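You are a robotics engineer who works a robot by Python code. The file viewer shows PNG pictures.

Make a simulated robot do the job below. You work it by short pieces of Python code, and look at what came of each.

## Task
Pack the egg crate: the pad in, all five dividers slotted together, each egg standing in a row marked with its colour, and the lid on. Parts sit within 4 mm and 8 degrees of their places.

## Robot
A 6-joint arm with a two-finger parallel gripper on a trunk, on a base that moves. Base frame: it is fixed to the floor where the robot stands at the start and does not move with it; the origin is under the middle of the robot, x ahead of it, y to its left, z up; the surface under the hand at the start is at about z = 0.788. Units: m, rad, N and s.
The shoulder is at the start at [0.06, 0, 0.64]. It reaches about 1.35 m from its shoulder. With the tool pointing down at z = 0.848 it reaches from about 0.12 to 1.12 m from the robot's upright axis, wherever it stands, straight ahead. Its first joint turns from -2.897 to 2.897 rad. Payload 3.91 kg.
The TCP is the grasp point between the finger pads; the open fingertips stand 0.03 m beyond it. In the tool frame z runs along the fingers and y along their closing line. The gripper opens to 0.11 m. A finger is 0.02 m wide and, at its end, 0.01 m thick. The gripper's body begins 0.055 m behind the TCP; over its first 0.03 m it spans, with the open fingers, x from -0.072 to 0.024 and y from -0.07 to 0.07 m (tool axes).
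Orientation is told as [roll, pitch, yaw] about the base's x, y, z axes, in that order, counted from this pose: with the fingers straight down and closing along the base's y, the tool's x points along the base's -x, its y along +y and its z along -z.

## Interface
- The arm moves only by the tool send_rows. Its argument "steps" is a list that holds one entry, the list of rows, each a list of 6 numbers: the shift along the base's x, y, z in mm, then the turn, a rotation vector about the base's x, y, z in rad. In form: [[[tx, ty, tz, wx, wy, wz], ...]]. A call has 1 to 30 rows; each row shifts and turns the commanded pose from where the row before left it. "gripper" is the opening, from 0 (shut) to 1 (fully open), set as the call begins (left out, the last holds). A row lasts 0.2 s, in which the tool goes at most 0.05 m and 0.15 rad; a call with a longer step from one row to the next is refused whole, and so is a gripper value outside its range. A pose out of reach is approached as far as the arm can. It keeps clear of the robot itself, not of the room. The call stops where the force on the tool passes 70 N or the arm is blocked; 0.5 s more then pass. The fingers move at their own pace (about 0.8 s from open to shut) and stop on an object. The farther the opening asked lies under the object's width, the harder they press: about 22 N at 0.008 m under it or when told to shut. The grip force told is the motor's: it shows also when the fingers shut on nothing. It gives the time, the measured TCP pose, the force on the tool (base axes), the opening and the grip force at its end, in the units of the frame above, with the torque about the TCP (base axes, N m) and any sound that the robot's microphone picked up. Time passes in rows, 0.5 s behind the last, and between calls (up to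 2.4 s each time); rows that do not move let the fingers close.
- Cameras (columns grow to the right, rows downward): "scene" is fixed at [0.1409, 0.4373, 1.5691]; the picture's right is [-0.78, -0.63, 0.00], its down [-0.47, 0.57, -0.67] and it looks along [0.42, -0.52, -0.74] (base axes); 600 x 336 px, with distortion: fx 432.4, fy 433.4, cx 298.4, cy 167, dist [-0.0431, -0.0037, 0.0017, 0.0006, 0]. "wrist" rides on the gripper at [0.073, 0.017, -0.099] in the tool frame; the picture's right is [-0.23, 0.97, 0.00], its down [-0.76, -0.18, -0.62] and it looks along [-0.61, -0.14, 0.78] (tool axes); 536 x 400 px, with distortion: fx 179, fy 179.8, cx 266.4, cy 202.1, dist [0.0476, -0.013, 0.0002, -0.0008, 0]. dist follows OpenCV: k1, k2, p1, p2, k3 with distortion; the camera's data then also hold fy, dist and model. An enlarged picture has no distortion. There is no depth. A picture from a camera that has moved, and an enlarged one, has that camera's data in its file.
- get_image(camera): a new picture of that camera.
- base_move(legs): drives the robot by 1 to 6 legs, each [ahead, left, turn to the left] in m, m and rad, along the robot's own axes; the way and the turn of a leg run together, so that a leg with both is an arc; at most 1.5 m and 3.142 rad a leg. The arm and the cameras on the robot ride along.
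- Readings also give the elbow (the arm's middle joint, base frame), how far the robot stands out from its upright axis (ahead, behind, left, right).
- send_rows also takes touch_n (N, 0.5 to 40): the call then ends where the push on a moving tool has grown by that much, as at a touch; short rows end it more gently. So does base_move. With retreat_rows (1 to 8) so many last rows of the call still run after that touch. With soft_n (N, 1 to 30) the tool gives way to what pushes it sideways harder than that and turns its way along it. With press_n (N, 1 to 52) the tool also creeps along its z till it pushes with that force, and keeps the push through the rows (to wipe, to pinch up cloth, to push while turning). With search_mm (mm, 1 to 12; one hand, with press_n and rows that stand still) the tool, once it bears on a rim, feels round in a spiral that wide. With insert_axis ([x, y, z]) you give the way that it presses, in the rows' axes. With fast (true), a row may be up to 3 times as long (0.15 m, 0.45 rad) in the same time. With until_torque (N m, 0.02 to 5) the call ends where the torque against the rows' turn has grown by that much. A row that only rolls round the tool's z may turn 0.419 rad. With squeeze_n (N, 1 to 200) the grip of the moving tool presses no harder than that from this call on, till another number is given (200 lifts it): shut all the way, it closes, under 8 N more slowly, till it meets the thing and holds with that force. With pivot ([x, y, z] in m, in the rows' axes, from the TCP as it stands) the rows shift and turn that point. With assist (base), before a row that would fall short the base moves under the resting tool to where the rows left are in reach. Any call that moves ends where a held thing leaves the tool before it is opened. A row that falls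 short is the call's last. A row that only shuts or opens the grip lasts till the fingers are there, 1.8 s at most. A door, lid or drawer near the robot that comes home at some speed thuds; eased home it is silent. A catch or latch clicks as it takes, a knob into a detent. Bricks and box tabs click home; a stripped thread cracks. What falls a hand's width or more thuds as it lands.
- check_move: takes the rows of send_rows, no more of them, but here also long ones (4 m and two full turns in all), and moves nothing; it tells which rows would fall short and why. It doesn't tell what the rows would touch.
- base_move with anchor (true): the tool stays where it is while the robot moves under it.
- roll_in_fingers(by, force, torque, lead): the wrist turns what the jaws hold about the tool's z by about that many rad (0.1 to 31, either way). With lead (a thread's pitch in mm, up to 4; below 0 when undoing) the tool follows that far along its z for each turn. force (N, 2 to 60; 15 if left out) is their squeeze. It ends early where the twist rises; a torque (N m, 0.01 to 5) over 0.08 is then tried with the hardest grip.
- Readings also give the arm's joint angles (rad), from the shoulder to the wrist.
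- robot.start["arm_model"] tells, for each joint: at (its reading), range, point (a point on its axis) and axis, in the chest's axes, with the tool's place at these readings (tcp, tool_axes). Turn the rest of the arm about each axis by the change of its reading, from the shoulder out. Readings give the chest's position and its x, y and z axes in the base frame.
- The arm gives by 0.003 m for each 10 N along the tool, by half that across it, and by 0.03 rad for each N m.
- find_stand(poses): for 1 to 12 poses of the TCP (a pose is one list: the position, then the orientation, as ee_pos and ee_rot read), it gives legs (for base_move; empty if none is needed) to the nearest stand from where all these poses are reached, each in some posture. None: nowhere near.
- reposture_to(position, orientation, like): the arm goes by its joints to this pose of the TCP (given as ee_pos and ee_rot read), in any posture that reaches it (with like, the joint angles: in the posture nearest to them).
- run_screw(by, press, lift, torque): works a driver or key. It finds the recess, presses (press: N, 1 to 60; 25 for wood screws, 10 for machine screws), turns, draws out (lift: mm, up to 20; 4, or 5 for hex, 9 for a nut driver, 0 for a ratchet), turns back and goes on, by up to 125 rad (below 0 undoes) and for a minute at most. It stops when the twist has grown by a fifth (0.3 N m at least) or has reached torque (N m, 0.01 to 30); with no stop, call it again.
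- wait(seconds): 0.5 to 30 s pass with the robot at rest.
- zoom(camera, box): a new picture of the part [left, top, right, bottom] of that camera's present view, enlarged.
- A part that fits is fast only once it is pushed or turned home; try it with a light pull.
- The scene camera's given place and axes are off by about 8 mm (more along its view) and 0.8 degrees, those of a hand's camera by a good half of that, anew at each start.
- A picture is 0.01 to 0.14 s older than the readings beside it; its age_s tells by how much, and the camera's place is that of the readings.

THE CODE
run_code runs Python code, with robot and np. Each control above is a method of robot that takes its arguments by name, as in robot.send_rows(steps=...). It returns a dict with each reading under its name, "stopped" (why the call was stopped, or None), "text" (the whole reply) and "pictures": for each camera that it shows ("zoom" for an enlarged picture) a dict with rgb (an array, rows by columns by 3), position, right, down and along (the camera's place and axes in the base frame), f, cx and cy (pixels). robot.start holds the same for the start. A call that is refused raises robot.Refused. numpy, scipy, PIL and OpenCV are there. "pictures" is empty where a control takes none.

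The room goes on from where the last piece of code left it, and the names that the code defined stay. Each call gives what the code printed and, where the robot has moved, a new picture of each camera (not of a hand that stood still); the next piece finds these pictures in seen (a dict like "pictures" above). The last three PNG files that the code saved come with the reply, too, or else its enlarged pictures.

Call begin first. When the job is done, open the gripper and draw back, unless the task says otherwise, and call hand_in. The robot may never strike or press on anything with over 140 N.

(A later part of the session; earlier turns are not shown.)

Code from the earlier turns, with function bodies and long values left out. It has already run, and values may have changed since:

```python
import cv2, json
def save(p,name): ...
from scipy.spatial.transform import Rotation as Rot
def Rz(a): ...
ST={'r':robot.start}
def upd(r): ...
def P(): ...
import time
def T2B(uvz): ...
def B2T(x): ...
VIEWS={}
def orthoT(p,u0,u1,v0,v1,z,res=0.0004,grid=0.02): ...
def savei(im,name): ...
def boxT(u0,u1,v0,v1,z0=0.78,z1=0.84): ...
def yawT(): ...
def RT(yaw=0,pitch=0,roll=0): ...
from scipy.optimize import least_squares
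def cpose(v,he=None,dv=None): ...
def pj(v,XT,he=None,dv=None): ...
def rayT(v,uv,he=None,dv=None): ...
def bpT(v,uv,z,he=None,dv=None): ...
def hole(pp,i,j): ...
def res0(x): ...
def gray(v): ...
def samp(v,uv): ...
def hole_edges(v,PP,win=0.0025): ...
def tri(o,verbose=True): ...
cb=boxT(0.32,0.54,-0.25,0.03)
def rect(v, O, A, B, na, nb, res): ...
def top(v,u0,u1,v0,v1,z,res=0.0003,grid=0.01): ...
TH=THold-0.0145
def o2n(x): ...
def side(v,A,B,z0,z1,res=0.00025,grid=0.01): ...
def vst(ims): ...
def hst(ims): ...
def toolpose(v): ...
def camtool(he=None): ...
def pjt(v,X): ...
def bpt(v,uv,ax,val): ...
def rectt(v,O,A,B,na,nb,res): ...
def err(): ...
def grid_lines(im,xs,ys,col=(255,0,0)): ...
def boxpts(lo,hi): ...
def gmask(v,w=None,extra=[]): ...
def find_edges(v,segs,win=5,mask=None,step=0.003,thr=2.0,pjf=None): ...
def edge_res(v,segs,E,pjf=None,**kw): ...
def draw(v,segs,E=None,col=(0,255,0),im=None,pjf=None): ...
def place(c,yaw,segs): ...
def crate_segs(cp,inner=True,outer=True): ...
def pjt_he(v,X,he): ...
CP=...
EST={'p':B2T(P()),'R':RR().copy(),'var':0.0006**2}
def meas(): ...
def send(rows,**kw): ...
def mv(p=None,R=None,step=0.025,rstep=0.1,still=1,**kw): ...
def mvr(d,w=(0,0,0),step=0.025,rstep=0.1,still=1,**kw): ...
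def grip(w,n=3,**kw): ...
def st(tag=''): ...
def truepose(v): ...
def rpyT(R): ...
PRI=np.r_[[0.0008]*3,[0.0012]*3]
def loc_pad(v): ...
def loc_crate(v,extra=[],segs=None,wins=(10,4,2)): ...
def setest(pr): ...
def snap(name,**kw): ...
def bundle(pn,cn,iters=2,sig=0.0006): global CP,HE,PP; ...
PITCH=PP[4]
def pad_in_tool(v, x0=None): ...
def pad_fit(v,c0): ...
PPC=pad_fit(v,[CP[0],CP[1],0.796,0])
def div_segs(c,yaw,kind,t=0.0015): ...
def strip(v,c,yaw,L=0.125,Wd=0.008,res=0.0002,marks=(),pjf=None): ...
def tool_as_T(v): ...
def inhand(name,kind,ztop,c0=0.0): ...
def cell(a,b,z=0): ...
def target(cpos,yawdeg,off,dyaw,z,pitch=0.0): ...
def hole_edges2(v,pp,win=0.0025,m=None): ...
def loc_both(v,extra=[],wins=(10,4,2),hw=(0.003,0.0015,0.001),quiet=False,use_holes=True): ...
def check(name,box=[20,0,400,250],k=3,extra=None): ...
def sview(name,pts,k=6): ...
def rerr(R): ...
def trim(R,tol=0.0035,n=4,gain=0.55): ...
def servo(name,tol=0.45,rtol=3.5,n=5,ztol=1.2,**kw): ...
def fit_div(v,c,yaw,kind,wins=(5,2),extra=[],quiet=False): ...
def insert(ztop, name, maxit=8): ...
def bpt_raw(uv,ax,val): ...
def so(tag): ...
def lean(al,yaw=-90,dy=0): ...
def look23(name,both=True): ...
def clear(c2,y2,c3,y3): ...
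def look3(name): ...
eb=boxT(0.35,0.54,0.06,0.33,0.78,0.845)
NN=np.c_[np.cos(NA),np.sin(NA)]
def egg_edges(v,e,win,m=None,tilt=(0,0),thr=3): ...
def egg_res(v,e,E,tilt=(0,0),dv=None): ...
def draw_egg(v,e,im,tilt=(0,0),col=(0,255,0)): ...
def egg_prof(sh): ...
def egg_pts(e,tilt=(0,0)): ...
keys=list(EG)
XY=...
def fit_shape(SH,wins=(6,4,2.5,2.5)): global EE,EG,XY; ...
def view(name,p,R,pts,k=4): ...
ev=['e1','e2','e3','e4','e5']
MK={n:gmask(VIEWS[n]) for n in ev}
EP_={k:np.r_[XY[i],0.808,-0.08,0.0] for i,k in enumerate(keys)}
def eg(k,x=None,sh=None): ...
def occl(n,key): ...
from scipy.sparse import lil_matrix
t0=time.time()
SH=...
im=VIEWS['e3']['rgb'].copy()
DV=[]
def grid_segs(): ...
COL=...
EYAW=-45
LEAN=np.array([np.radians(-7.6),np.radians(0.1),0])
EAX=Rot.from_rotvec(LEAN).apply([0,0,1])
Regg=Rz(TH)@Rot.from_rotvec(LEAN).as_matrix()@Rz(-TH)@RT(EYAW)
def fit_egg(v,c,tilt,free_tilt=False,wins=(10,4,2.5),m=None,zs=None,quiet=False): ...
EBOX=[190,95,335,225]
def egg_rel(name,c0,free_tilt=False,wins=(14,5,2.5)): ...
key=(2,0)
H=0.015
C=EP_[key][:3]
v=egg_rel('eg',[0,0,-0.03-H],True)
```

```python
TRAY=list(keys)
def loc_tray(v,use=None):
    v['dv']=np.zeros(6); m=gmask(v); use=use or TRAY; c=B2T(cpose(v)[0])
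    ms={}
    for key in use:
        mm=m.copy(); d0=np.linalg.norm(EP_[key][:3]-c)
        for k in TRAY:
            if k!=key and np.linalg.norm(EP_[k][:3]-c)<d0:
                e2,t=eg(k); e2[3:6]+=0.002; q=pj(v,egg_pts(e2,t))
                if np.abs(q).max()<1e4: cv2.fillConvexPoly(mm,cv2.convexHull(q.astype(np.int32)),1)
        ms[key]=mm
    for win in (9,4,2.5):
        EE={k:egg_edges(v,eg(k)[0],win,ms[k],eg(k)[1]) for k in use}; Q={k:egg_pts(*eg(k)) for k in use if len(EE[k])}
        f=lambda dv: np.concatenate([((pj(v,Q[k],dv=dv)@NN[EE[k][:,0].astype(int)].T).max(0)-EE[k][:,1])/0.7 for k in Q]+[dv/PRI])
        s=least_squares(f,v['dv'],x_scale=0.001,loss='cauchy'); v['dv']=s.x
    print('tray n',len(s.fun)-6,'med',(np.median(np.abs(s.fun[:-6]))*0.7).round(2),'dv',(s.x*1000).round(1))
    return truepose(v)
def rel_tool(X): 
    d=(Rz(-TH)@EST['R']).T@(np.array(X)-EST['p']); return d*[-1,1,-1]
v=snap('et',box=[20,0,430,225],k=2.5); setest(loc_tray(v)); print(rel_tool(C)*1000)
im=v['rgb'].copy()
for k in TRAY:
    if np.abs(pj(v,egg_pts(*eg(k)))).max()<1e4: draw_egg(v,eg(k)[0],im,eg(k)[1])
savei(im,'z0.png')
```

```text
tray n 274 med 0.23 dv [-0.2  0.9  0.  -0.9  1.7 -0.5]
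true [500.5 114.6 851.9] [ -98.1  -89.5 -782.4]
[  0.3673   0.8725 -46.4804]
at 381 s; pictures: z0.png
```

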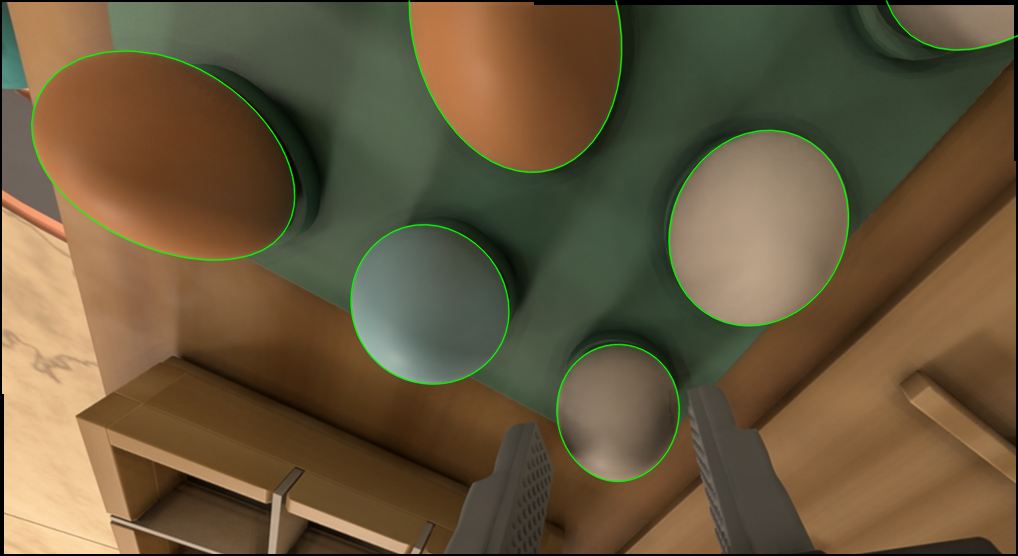

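```python
def tool2T(d): return (Rz(-TH)@EST['R'])@(np.array(d)*[-1,1,-1])
mvr(tool2T(rel_tool(C)-[0,0.0002,-0.03-H])*0.9,still=2)
v=egg_rel('eg',[0,0,-0.03-H],True)
grip(0.0,n=9,squeeze_n=6); st()
v1=egg_rel('eg1',[0,0,-0.03-H],True)
mvr(EAX*0.004,step=0.001); st()
v2=egg_rel('eg2',[0,0,-0.03-H],True)
upd(robot.wait(seconds=8)); st()
v3=egg_rel('eg3',[0,0,-0.03-H],True)
savei(hst([v1['im'],v2['im'],v3['im']]),'z0.png')
```

```text
egg n 57 med 0.15 c [  0.3  -0.3 -45.1] tilt [0.8 0.9]
 est [501.1 114.6 850.5] meas [501.7 114.1 849.5] rpyT [-102.  -90. -780.] F [-0.4 -0.6  0.6] Tq [-0.09  0.04  0.01] w 0.0353 ff 5.7
egg n 38 med 0.09 c [  0.2  -0.  -44.5] tilt [ 0.2 -0.3]
 est [501.1 115.1 854.5] meas [502.2 113.8 852.9] rpyT [-100.  -89. -781.] F [ 0.7  0.9 -1.2] Tq [0.01 0.01 0.  ] w 0.0353 ff 5.5
egg n 39 med 0.12 c [  0.3   0.1 -44.3] tilt [ 0.1 -1.6]
 est [501.1 115.1 854.5] meas [502.2 113.8 853. ] rpyT [-100.  -89. -781.] F [ 0.  -0.1 -0.6] Tq [ 0.01 -0.06  0.05] w 0.0353 ff 5.2
egg n 39 med 0.12 c [  0.4   0.  -44.5] tilt [ 0.2 -1.1]
at 394 s; pictures: scene, wrist, z0.png
```

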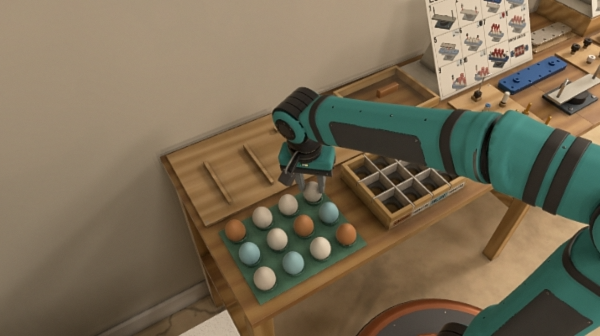

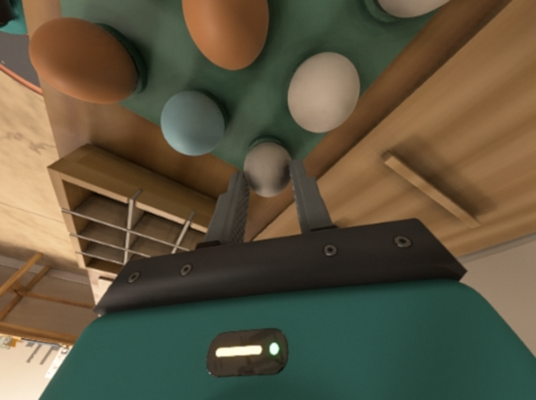

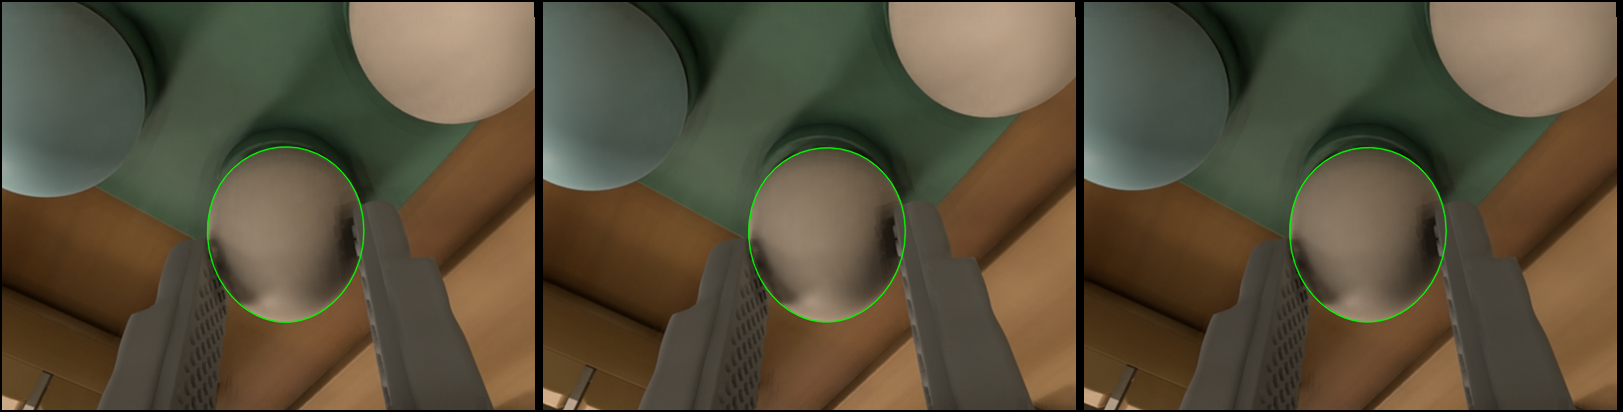

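```python
send([[0,0,3,0,0,0],[0,0,-3,0,0,0],[0,0,3,0,0,0],[0,0,-3,0,0,0],[0]*6]); st()
v=egg_rel('eg3',[0,0,-0.03-H],True)
PLACED={}
def loc_grid(v,held=None,wins=(9,4,2),quiet=False):
    v['dv']=np.zeros(6); m=gmask(v)
    if held is not None:
        q=pj(tool_as_T(v),egg_pts(np.r_[held,SH+[0.002,0.002,0.002,0]])); cv2.fillConvexPoly(m,cv2.convexHull(q.astype(np.int32)),1)
    for x in PLACED.values():
        q=pj(v,egg_pts(np.r_[x[:3],SH+[0.003,0.002,0.003,0]],x[3:5]))
        if np.abs(q).max()<1e4: cv2.fillConvexPoly(m,cv2.convexHull(q.astype(np.int32)),1)
    rim=crate_segs(CP); segs=np.concatenate([rim,grid_segs()])
    for it,win in enumerate(wins):
        sg=rim if it==0 else segs
        E=find_edges(v,sg,win=win,mask=m,step=0.004)
        s=least_squares(lambda dv: np.r_[edge_res(v,sg,E,dv=dv)/1.0,dv/PRI],v['dv'],x_scale=0.001,loss='cauchy'); v['dv']=s.x
    v['E']=E; v['segs']=segs
    if not quiet: print('grid n',len(E),'med',np.median(np.abs(s.fun[:-6])).round(2),'dv',(s.x*1000).round(1))
    return truepose(v)
def ease(p1,R1=None,vmax=0.012,rstep=0.04,still=1,**kw):
    dp=T2B(np.array(p1,float)-EST['p']); dw=np.zeros(3) if R1 is None else Rot.from_matrix(R1@EST['R'].T).as_rotvec()
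    n=int(max(3,np.ceil(np.linalg.norm(dp)/vmax*1.57),np.ceil(np.linalg.norm(dw)/rstep*1.57)))
    n=min(n,30-still); w=np.diff(0.5-0.5*np.cos(np.linspace(0,np.pi,n+1)))
    return send([list(map(float,np.r_[dp*1000*a,dw*a])) for a in w]+[[0.]*6]*still,**kw)
def holepos(a,b):
    return hole(PPC,int(a+1),int(round(b+1.5)))
ZT=0.925
ease(EST['p']+EAX*0.02,vmax=0.005); ease([EST['p'][0],EST['p'][1],ZT],RT(EYAW)); st()
cellk=(1,-1.5); hp=holepos(*cellk)
ease([hp[0],hp[1],ZT],vmax=0.025); trim(RT(EYAW),tol=0.007,n=2); st()
ease([hp[0],hp[1],0.897],vmax=0.008,still=2); st()
ve=egg_rel('eg4',[0,0,-0.03-H],True)
v=snap('ec',box=[90,0,470,245],k=2.8); setest(loc_grid(v,held=ve['x'][:3]))
savei(draw(v,v['segs'],v['E']),'z0.png')
```

```text
est [501.1 115.1 854.5] meas [501.4 115.9 853.6] rpyT [-100.  -89. -781.] F [ 0.4 -0.4 -0.5] Tq [ 0.01 -0.02  0.  ] w 0.0353 ff 5.1
egg n 40 med 0.11 c [  0.4   0.  -44.6] tilt [ 0.2 -0.9]
 est [501.5 117.7 924.1] meas [501.5 117.6 923.6] rpyT [   2.   -8. -788.] F [-0.4  0.3 -1.1] Tq [-0.    0.01 -0.01] w 0.0353 ff 6.1
trim [ 5.7  5.7 -1.9]
 est [ 491.3 -195.5  925.7] meas [ 493.3 -194.5  925.6] rpyT [   0.    8. -787.] F [-0.1 -0.1 -0.5] Tq [-0.01 -0.03  0.04] w 0.0353 ff 5.6
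 est [ 491.4 -192.8  897.3] meas [ 491.6 -192.1  897.5] rpyT [   0.    8. -787.] F [ 0.4 -0.  -0.8] Tq [-0.02 -0.05  0.05] w 0.0353 ff 5.3
egg n 39 med 0.08 c [  0.4  -0.  -44.8] tilt [ 0.1 -0.4]
grid n 280 med 0.21 dv [ 0.1 -0.2  0.3 -0.9 -1.3 -1.3]
true [ 491.1 -192.2  897.2] [   0.5    4.9 -788.1]
at 407 s; pictures: scene, wrist, z0.png
```

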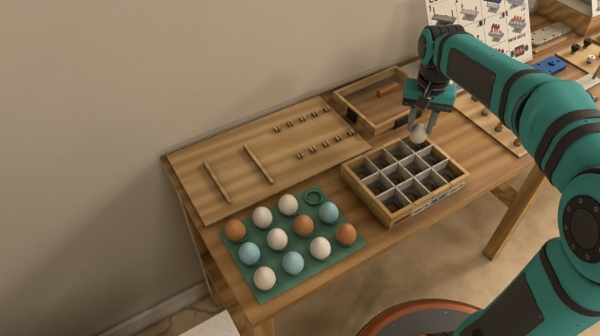

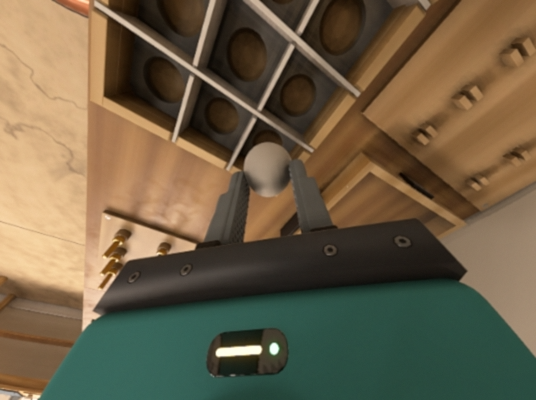

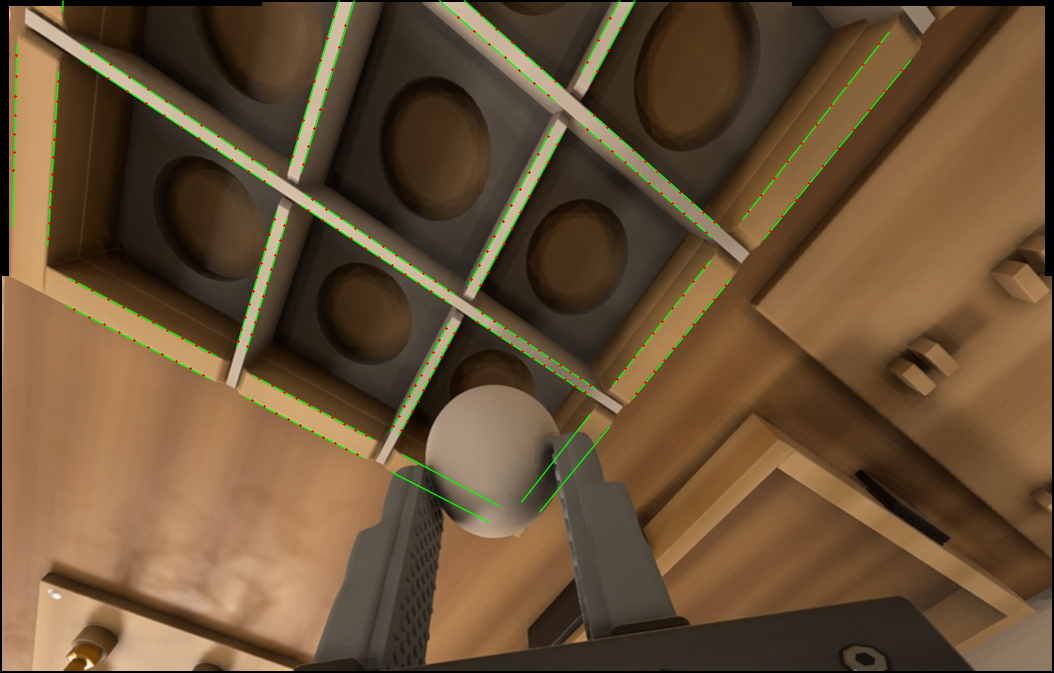

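```python
ZF=0.7880
def egg_world(x):
    c=EST['p']+tool2T(x[:3]); axw=tool2T(Rot.from_rotvec([x[3],x[4],0]).apply([0,0,1])); return c,axw
def see(name,x,quiet=False):
    v=snap(name,box=[90,0,470,245],k=2.8); pr=loc_grid(v,held=x[:3],quiet=quiet)
    EST['p']=pr[0].copy(); EST['R']=pr[1].copy(); EST['var']=0.0002**2
    c,axw=egg_world(x); return v,c,axw
x=ve['x'].copy(); x[3:]=0
c,axw=egg_world(x); goal=np.array([hp[0],hp[1],ZF+SH[1]])
mvr(goal+[0,0,0.007]-c,step=0.003,touch_n=2.5); st()
v,c,axw=see('ec',x); print('egg err',((c-goal)*1000).round(1),np.degrees(axw[:2]).round(1))
mvr((goal-c)*[0.8,0.8,0]+[0,0,-0.004],step=0.001,touch_n=2); v,c,axw=see('ec',x); print('egg err',((c-goal)*1000).round(1))
mvr((goal-c)*[0.7,0.7,1]-[0,0,0.001],step=0.0006,touch_n=2); st(); v,c,axw=see('ec',x); print('egg err',((c-goal)*1000).round(1),'tips',EST['p'][2]-0.03)
ve2=egg_rel('eg5',x[:3],True)
savei(draw(v,v['segs'],v['E']),'z0.png')
```

```text
est [ 491.2 -193.7  863.2] meas [ 491.8 -194.1  862.9] rpyT [   0.    8. -787.] F [ 0.3 -0.1 -0.8] Tq [ 0.03 -0.01  0.04] w 0.0352 ff 5.3
grid n 144 med 0.18 dv [ 1.3  1.   1.2 -0.6  0.6 -1.5]
egg err [1.2 0.3 7.2] [ 0.2 -0.2]
grid n 238 med 0.24 dv [ 0.3  0.6 -0.1 -2.5 -3.3  0.1]
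egg err [-0.2  0.7  3.3]
 est [ 490.8 -193.6  855.3] meas [ 491.5 -196.   855.2] rpyT [   0.    8. -787.] F [ 0.6 -0.8  0.4] Tq [ 0.03 -0.01  0.01] w 0.0352 ff 5.1
grid n 134 med 0.2 dv [ 0.1  1.   0.8 -1.1  0.9 -1.4]
egg err [ 0.7 -0.8 -0.9] tips 0.8254027931795703
egg n 40 med 0.08 c [  0.4   0.  -44.5] tilt [ 0.2 -1. ]
at 415 s; pictures: scene, wrist, z0.png
```

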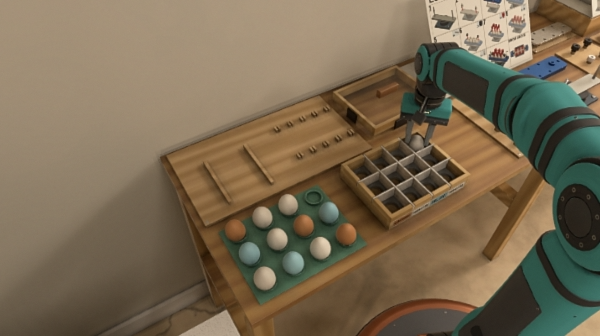

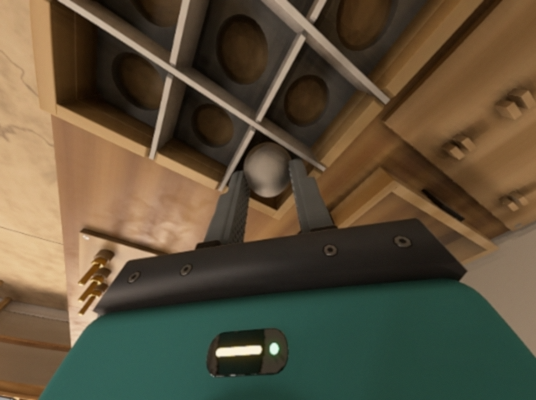

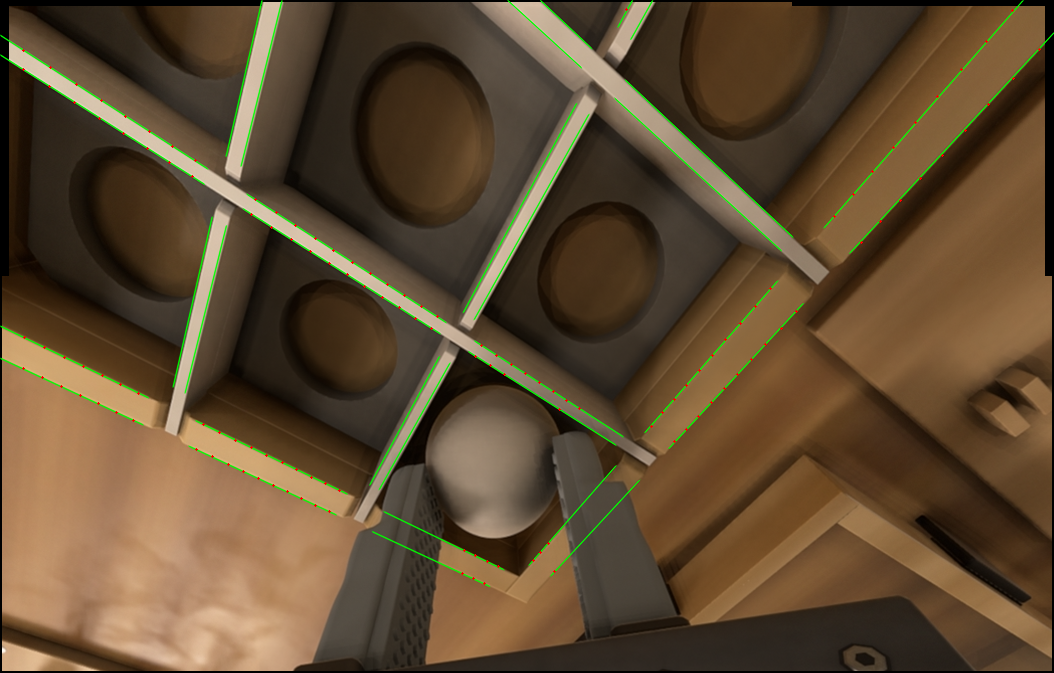

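```python
def loc_grid(v,held=None,wins=(10,6,6,3,2),quiet=False):
    v['dv']=np.zeros(6); m=gmask(v)
    if held is not None:
        q=pj(tool_as_T(v),egg_pts(np.r_[held,SH+[0.002,0.002,0.002,0]])); cv2.fillConvexPoly(m,cv2.convexHull(q.astype(np.int32)),1)
    for x in PLACED.values():
        q=pj(v,egg_pts(np.r_[x[:3],SH+[0.003,0.002,0.003,0]],x[3:5]))
        if np.abs(q).max()<1e4: cv2.fillConvexPoly(m,cv2.convexHull(q.astype(np.int32)),1)
    rim=crate_segs(CP); segs=np.concatenate([rim,grid_segs()])
    for it,win in enumerate(wins):
        sg=rim if it==0 else segs
        E=find_edges(v,sg,win=win,mask=m,step=0.005)
        s=least_squares(lambda dv: np.r_[edge_res(v,sg,E,dv=dv)/1.0,dv/PRI],v['dv'],x_scale=0.001,loss='soft_l1' if it<3 else 'cauchy'); v['dv']=s.x
    v['E']=E; v['segs']=segs
    if not quiet: print('grid n',len(E),'med',np.median(np.abs(s.fun[:-6])).round(2),'dv',(s.x*1000).round(1))
    return truepose(v)
setest(loc_grid(v,held=x[:3])); print(((egg_world(x)[0]-goal)*1000).round(1))
mvr([0,0,0.0007],still=2); v,c,axw=see('ec',x); print('egg err',((c-goal)*1000).round(1),'tips',EST['p'][2]-0.03)
grip(0.045,n=5); st()
va=snap('er',box=EBOX,k=3.2)
mvr([0,0,0.03],step=0.004); upd(robot.wait(seconds=1))
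v=snap('ec2',box=[90,0,470,245],k=3.5); PLACED[cellk]=np.r_[goal,0,0]; setest(loc_grid(v))
xf=fit_egg(v,goal,np.zeros(2),True,zs=0.0002); print('off',((xf[:3]-goal)*1000).round(1))
savei(draw_egg(v,np.r_[xf[:3],SH],v['rgb'].copy(),xf[3:]),'z0.png'); save(va,'z1.png')
```

```text
grid n 185 med 0.22 dv [-0.9  1.4  0.9 -2.9 -3.5 -0.5]
true [ 491.3 -194.3  855.7] [   1.2    2.3 -787.2]
[ 0.4 -0.8 -0.6]
grid n 181 med 0.22 dv [-0.7  0.2  0.3 -5.8 -4.3 -0.9]
egg err [ 0.9  0.5 -0.3] tips 0.8260406445977782
 est [ 491.7 -193.   856. ] meas [ 492.7 -194.3  856.2] rpyT [   0.    8. -787.] F [-0.5 -0.1  1.5] Tq [ 0.01 -0.02 -0.03] w 0.0453 ff 0.0
grid n 230 med 0.21 dv [ 0.   2.   0.2 -3.7 -0.2 -7.3]
true [ 489.7 -194.9  886.2] [  -1.2    5.8 -795.1]
egg n 60 med 0.12 c [ 489.8 -196.1  811.3] tilt [ 5.1 -7.1]
off [-1.2 -2.4 -0.2]
at 420 s; pictures: scene, wrist, z0.png, z1.png
```

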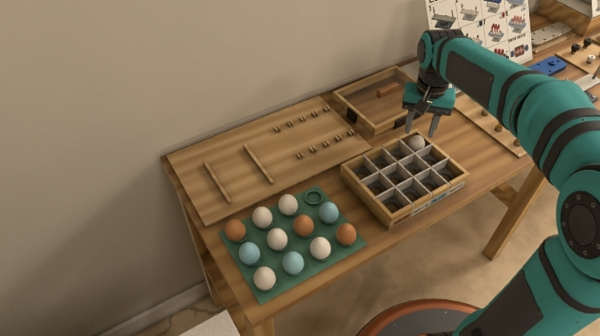

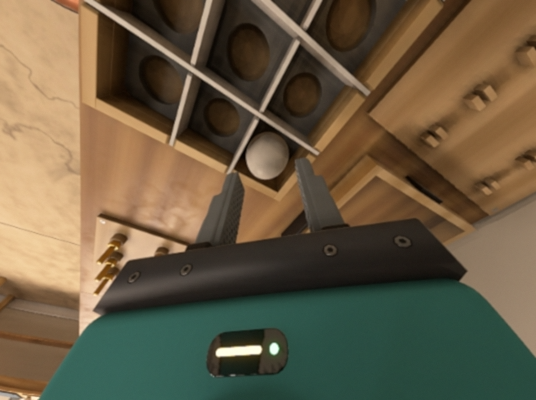

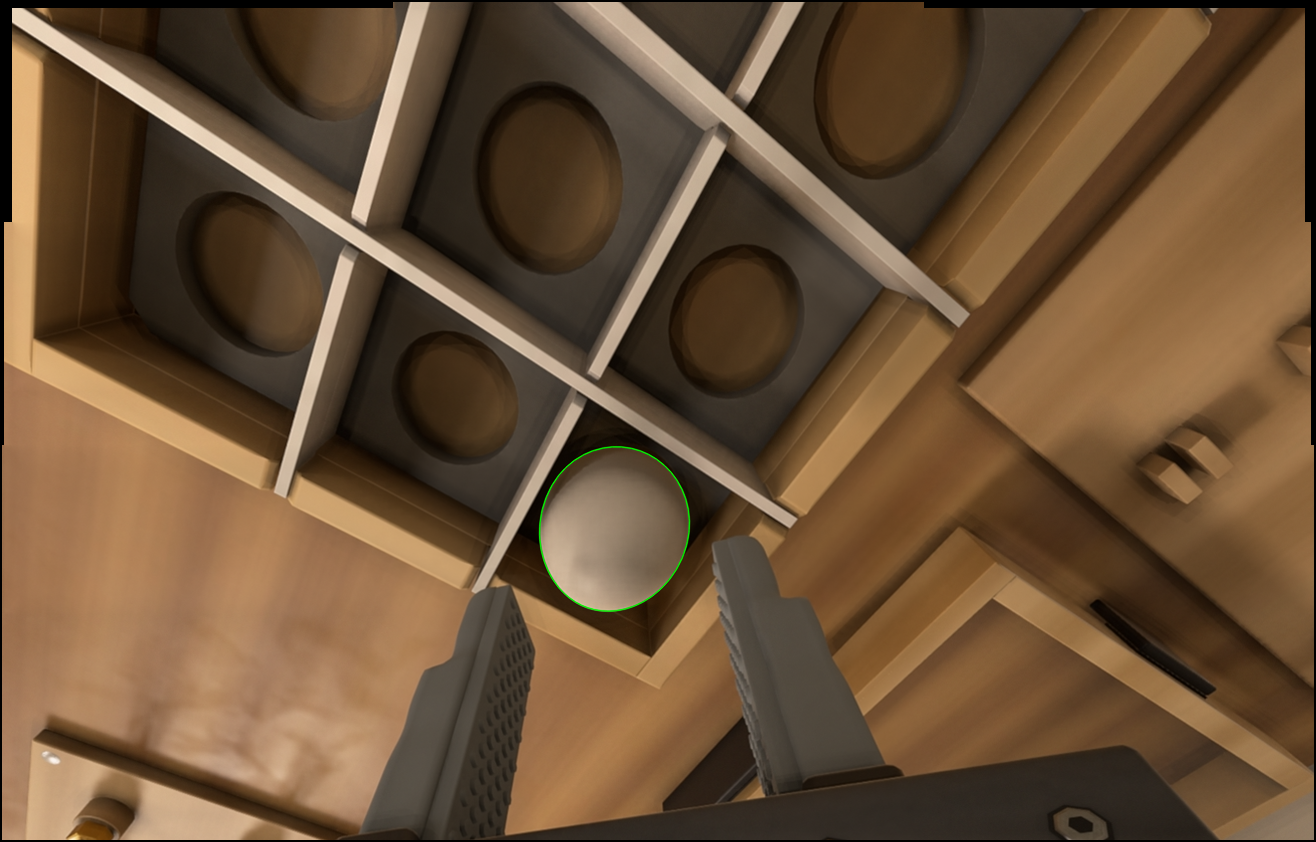

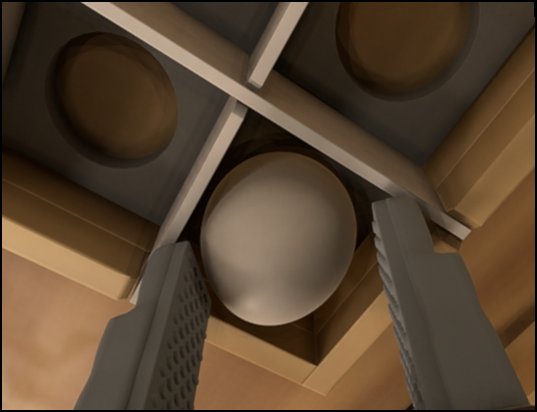

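```python
mv([0.45,-0.13,0.95],RT(EYAW)); v=view('k5',[0.42,-0.11,0.95],RT(0),cb); setest(loc_grid(v))
im=draw(v,v['segs'],v['E']); xf=fit_egg(v,xf[:3],xf[3:],True,zs=0.0002); savei(draw_egg(v,np.r_[xf[:3],SH],im,xf[3:]),'z0.png')
s1=VIEWS['s1']
sv=snap('s1b',pts=boxT(0.33,0.54,-0.24,0.02,0.79,0.84),k=4,cam='scene')
print(s1['rgb'].shape,sv['rgb'].shape,s1['cx'],sv['cx'])
if s1['rgb'].shape==sv['rgb'].shape:
    a=cv2.cvtColor(s1['rgb'],cv2.COLOR_RGB2GRAY); b=cv2.cvtColor(sv['rgb'],cv2.COLOR_RGB2GRAY)
    savei(cv2.resize(np.dstack([a,b,b]),None,fx=2,fy=2),'z1.png')
```

```text
grid n 406 med 0.26 dv [ 0.4  0.6  0.9  1.4 -0.6 -7.4]
true [ 420.2 -108.   950.1] [  1.7   1.3 -13. ]
egg n 6 med 0.04 c [ 490.2 -196.5  811.3] tilt [  0.1 -10.7]
(503, 636, 3) (503, 636, 3) -106.05007939775334 -106.05007939775334
at 425 s; pictures: scene, wrist, z0.png, z1.png
```

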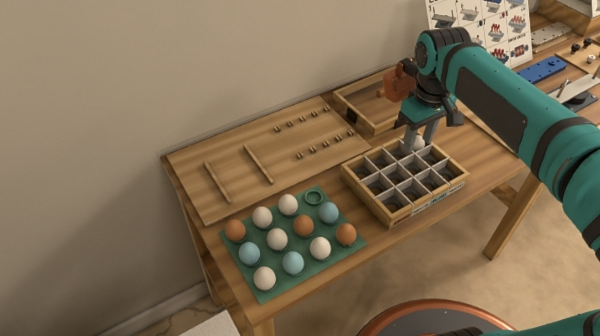

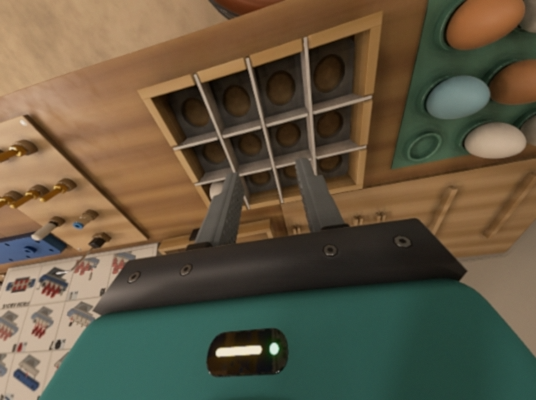

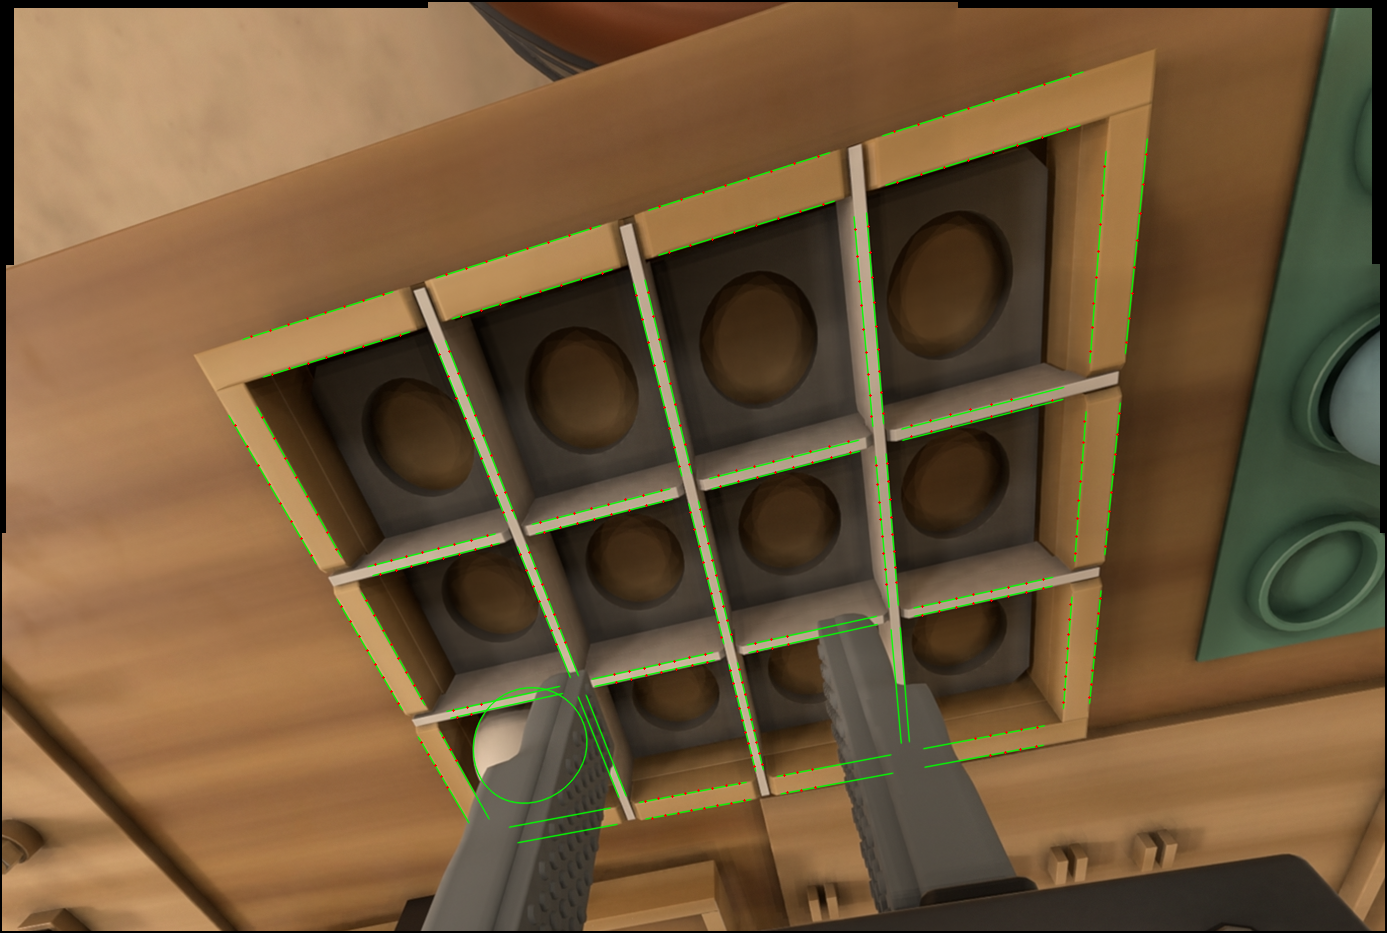

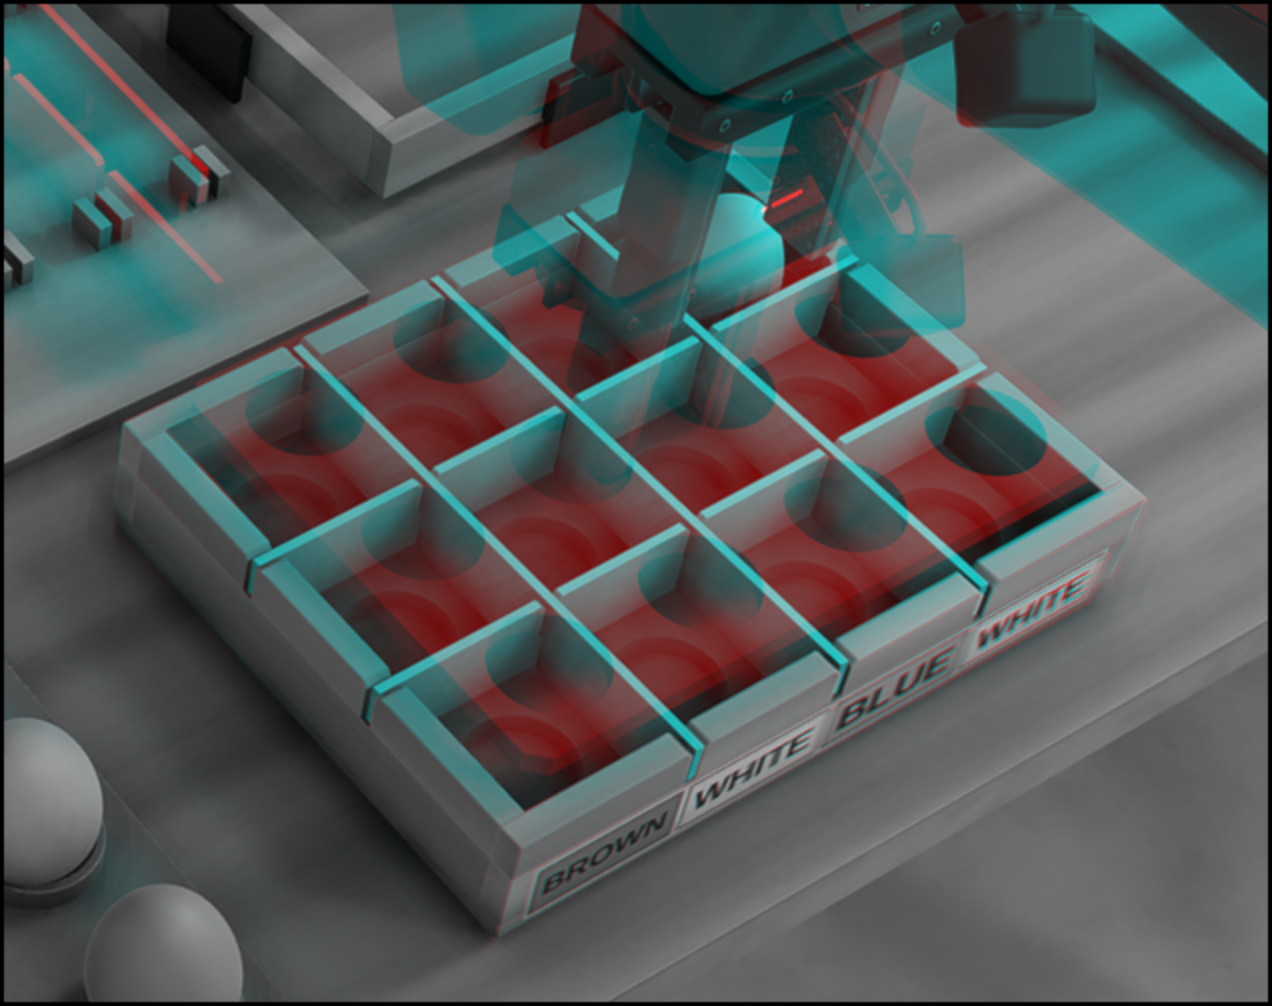

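```python
def refit_crate(ns):
    global CP,DV,PPC
    # move the model so that the views' own corrections become least
    X=np.array([[CP[0]+a*0.09,CP[1]+b*0.12,CP[2]] for a in (-1,1) for b in (-1,1)]); out=[]
    for n in ns:
        v=VIEWS[n]; c1,R1,_=cpose(v); c0,R0_,_=cpose(v,dv=np.zeros(6))
        out.append(B2T((T2B(X)-c1)@R1@R0_.T+c0))
    Y=np.mean(out,0); d=Y.mean(0)-X.mean(0); a=X-X.mean(0); b=Y-Y.mean(0)
    dy=np.sum(a[:,0]*b[:,1]-a[:,1]*b[:,0])/np.sum(a[:,:2]**2); d[2]=0
    print('crate moved',(d*1000).round(1),round(dy*1000,1))
    T=lambda p: Rz(dy)@(np.array(p)-CP[:3])+CP[:3]+d
    DV=[(k,T(c),y+dy) for k,c,y in DV]; PPC=np.r_[T(PPC[:3]),PPC[3]+dy,PPC[4:]]
    for k in PLACED: PLACED[k]=np.r_[T(PLACED[k][:3]),PLACED[k][3:]]
    CP=np.r_[CP[:3]+d,CP[3]+dy,CP[4:]]
def placed_mask(v,m):
    for x in PLACED.values():
        q=pj(v,egg_pts(np.r_[x[:3],SH+[0.003,0.002,0.003,0]],x[3:5]))
        if np.abs(q).max()<1e4: cv2.fillConvexPoly(m,cv2.convexHull(q.astype(np.int32)),1)
    return m
def pad_fit2(vs):
    pp=PPC.copy()
    for win in (0.002,0.001):
        es=[hole_edges2(v,pp,win,placed_mask(v,gmask(v))) for v in vs]
        def f(x):
            q=np.r_[x[:2],PPC[2],x[2],PPC[4:]]; HC=np.array([[hole(q,i,j) for j in range(4)] for i in range(3)])
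            return np.concatenate([(np.linalg.norm(bpT(v,e[:,2:],q[2])-HC[e[:,0].astype(int),e[:,1].astype(int)],axis=1)-PPC[6])/0.0002 for v,e in zip(vs,es) if len(e)])
        s=least_squares(f,pp[[0,1,3]],x_scale=0.001,loss='cauchy'); pp[[0,1,3]]=s.x
    print('pad n',len(s.fun),'med',np.median(np.abs(s.fun)).round(2)*0.2,'rel crate',((pp[:4]-CP[:4])*1000).round(1)); return pp
v=view('k6',[0.43,-0.15,0.94],RT(90),cb); grip(0.1)
v=snap('k6',pts=cb,k=4)
for n in ('k5','k6'): loc_crate(VIEWS[n],wins=(10,5,2))
refit_crate(['k5','k6'])
for n in ('k5','k6'): loc_crate(VIEWS[n],wins=(10,5,2))
DV=[(k,*fit_div(VIEWS['k6' if k=='L' else 'k5'],c,y,k)) for k,c,y in DV]
for n in ('k5','k6','ec2'): loc_grid(VIEWS[n])
PPC=pad_fit2([VIEWS['k5'],VIEWS['k6']])
def fit_egg_multi(vs,x,zs=0.0002,wins=(7,3.5,2.5),masks=None):
    x=np.array(x,float); z0=ZF+SH[1]-0.0002
    for win in wins:
        Es=[egg_edges(v,np.r_[x[:3],SH],win,m,x[3:5]) for v,m in zip(vs,masks)]
        f=lambda x: np.concatenate([egg_res(v,np.r_[x[:3],SH],E,x[3:5])/0.5 for v,E in zip(vs,Es)]+[x[3:5]/0.5,[(x[2]-z0)/zs]])
        s=least_squares(f,x,x_scale=[0.001]*3+[0.03]*2,loss='cauchy'); x=s.x
    return x,[len(E) for E in Es],np.median(np.abs(s.fun[:-3]))*0.5
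def wall_mask(v,cellk):
    # parts of the picture where the cell's near walls hide the egg: everything outside the cell's opening and nearer than it
    m=gmask(v); c=cell(*cellk,CP[2]); cam=B2T(cpose(v)[0]); h=PITCH/2-0.002
    for ax_ in (0,1):
        for s in (-1,1):
            if (cam[ax_]-c[ax_])*s>h:
                q=np.zeros((8,3)); o=1-ax_
                q[:,ax_]=c[ax_]+s*np.array([h,h+0.01]*4); q[:,o]=c[o]+np.array([-1,-1,1,1]*2)*0.04; q[:,2]=[0.79]*4+[CP[2]]*4
                uv=pj(v,q)
                if np.abs(uv).max()<1e4: cv2.fillConvexPoly(m,cv2.convexHull(uv.astype(np.int32)),1)
    d0=np.linalg.norm(c-cam)
    for k,x in PLACED.items():
        if k!=cellk and np.linalg.norm(cell(*k,CP[2])-cam)<d0:
            q=pj(v,egg_pts(np.r_[x[:3],SH+[0.001,0.001,0.001,0]],x[3:5]))
            if np.abs(q).max()<1e4: cv2.fillConvexPoly(m,cv2.convexHull(q.astype(np.int32)),1)
    return cv2.dilate(m,np.ones((5,5),np.uint8))
def report(k,vs,x0=None):
    x,n,med=fit_egg_multi(vs,PLACED[k] if x0 is None else x0,masks=[wall_mask(v,k) for v in vs]); PLACED[k]=x
    off=(x[:2]-holepos(*k)[:2])*1000; ln=np.degrees([x[4],-x[3]])
    print(k,'n',n,'med',round(med,2),'off',off.round(1),'lean(u,v)',ln.round(1),'|lean|',np.linalg.norm(ln).round(1),'z',round(x[2]*1000,1)); return x
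x=report(cellk,[VIEWS['ec2'],VIEWS['k6']],np.r_[holepos(*cellk)[:2]+[-0.0012,-0.0024],0.8113,xf[3:]*0+np.radians([5,-7])])
savei(draw_egg(v,np.r_[x[:3],SH],draw(v,v['segs'],v['E']),x[3:]),'z0.png')
```

```text
loc_crate n 322 med px 0.27 dv [ 0.3  0.9  0.8 -0.1 -0.9 -7.1]
loc_crate n 283 med px 0.31 dv [-1.4 -1.3 -0.2  2.8  1.2 -6.2]
crate moved [0.3 0.5 0. ] 6.7
loc_crate n 322 med px 0.27 dv [ 0.4  0.8  0.8 -0.1 -0.9 -0.4]
loc_crate n 283 med px 0.3 dv [-0.3 -1.3 -0.2  2.8  1.1  0.4]
div n 132 med 0.27 c [ 407.5 -109.6  825.6] yaw -1560.3 score 60
div n 132 med 0.2 c [ 463.2 -109.2  825.6] yaw -1561.6 score 60
div n 71 med 0.19 c [ 435.7 -164.7  825.6] yaw 5.2 score 60
div n 116 med 0.16 c [ 435.3 -109.5  825.6] yaw 7.3 score 60
div n 70 med 0.27 c [435.  -53.9 825.6] yaw 5.8 score 53
grid n 409 med 0.23 dv [ 0.5  0.6  0.9  0.5 -0.8 -0.7]
grid n 446 med 0.31 dv [-0.3 -1.1 -0.   1.9  1.   0.4]
grid n 229 med 0.18 dv [ 1.1  2.2  0.3 -2.4  2.  -0.7]
pad n 162 med 0.07800000000000001 rel crate [  0.4  -0.4 -29.8   1.9]
(1, -1.5) n [60, 54] med 0.18 off [-1.3 -2.3] lean(u,v) [-7.2 -5.3] |lean| 8.9 z 811.2
at 430 s; pictures: scene, wrist, z0.png
```

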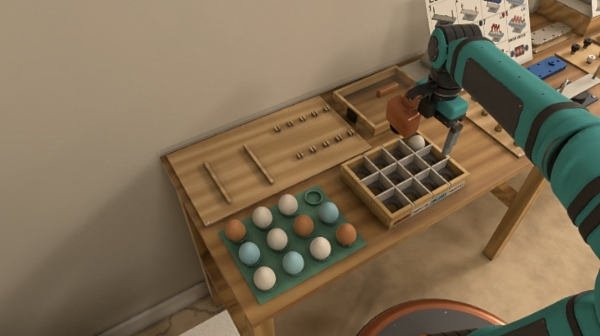

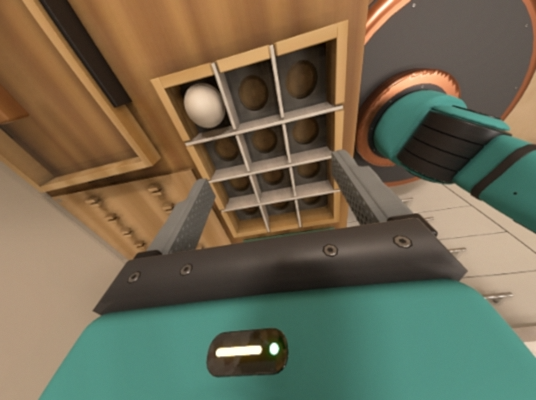

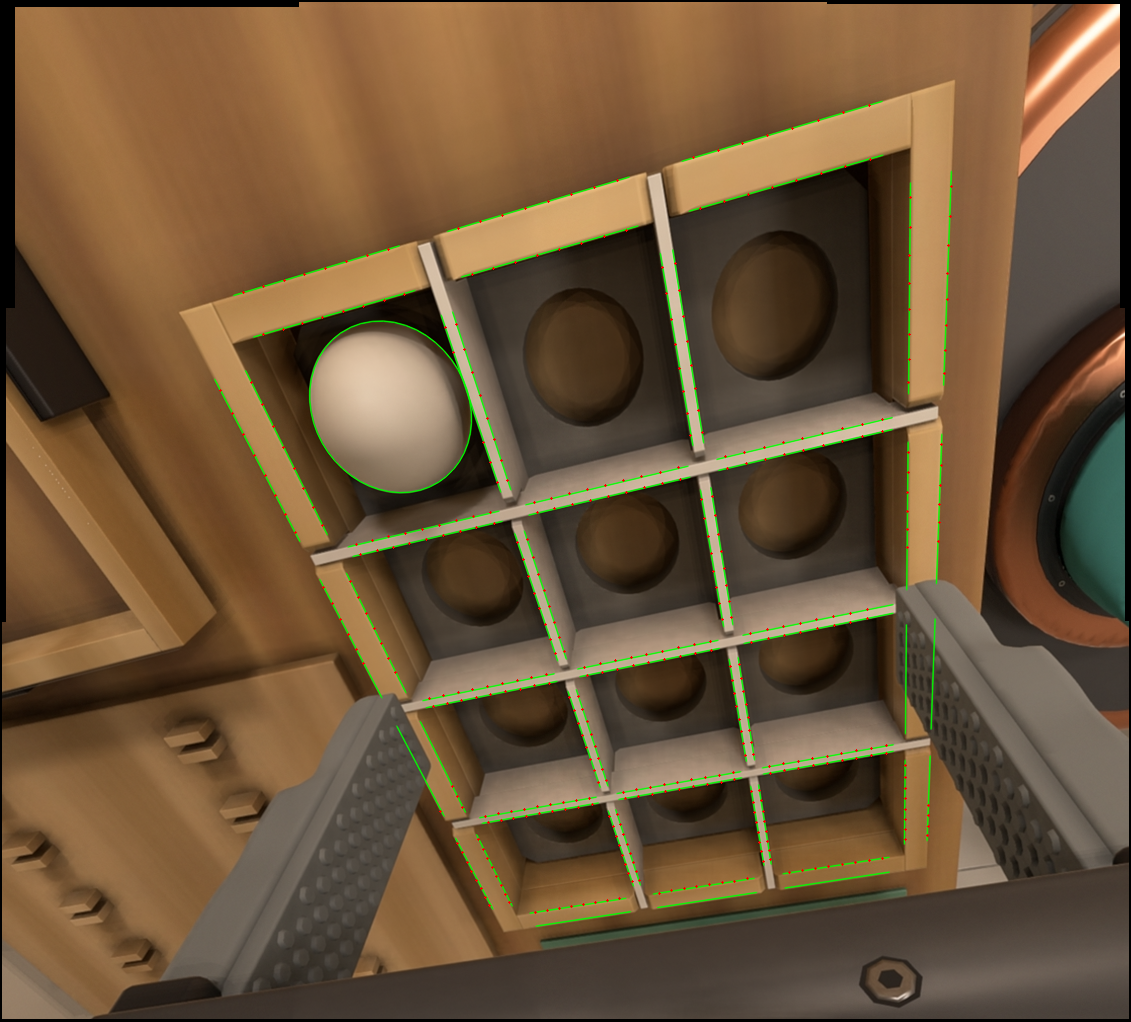

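```python
H=0.0165; ZT=0.928
def pick(key,test=False):
    C=EP_[key][:3]
    if EST['p'][2]<0.92: mvr([0,0,0.925-EST['p'][2]],step=0.012)
    top_=C+EAX*0.120
    if abs(yawT()-EYAW)>100: mv(None,RT((yawT()+EYAW)/2))
    mv(top_,Regg,gripper=0.046/0.11); trim(Regg,tol=0.008,n=2)
    mv(C+EAX*0.072,None,step=0.012)
    r=mv(C+EAX*(H+0.03),None,step=0.005,touch_n=2.5)
    assert not r['stopped']
    for it in range(4):
        v=egg_rel('eg',[0,0,-0.03-H],True); e=v['x'][:3]-[0,0.0001,-0.03-H-0.0003]
        assert np.abs(e).max()<0.005
        if np.abs(e[:2]).max()<0.0005 and abs(e[2])<0.0007: break
        mvr(tool2T(e)*0.75,still=2)
    grip(0.0,n=8,squeeze_n=6); w0=ST['r']['grip_width']
    mvr(EAX*0.004,step=0.001)
    if test:
        egg_rel('eg',[0,0,-0.03-H],True)
        send([[0,0,3,0,0,0],[0,0,-3,0,0,0],[0,0,3,0,0,0],[0,0,-3,0,0,0],[0]*6]); upd(robot.wait(seconds=10))
    v=egg_rel('eg1',[0,0,-0.03-H],True); print('picked',key,COL[key],'w',w0,ST['r']['grip_width'],'ff',ST['r']['finger_force'])
    assert abs(ST['r']['grip_width']-w0)<0.0005 and abs(v['x'][2]+0.03+H)<0.002
    return v
TRAY.remove((2,0))
mv([0.45,-0.05,0.94],RT(20))
v=pick((1,0),test=True); savei(v['im'],'z0.png')
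```

```text
trim [-2.3 -7.   5. ]
egg n 54 med 0.14 c [  0.4  -0.8 -47.4] tilt [0.4 1.8]
egg n 53 med 0.13 c [ -0.4   0.4 -47.1] tilt [0.5 1.6]
egg n 39 med 0.08 c [ -0.4   0.2 -46.2] tilt [ 0.9 -0.5]
egg n 39 med 0.07 c [ -0.4   0.2 -46.3] tilt [ 1.  -0.2]
picked (1, 0) blue w 0.0339 0.0339 ff 5.4
at 456 s; pictures: scene, wrist, z0.png
```

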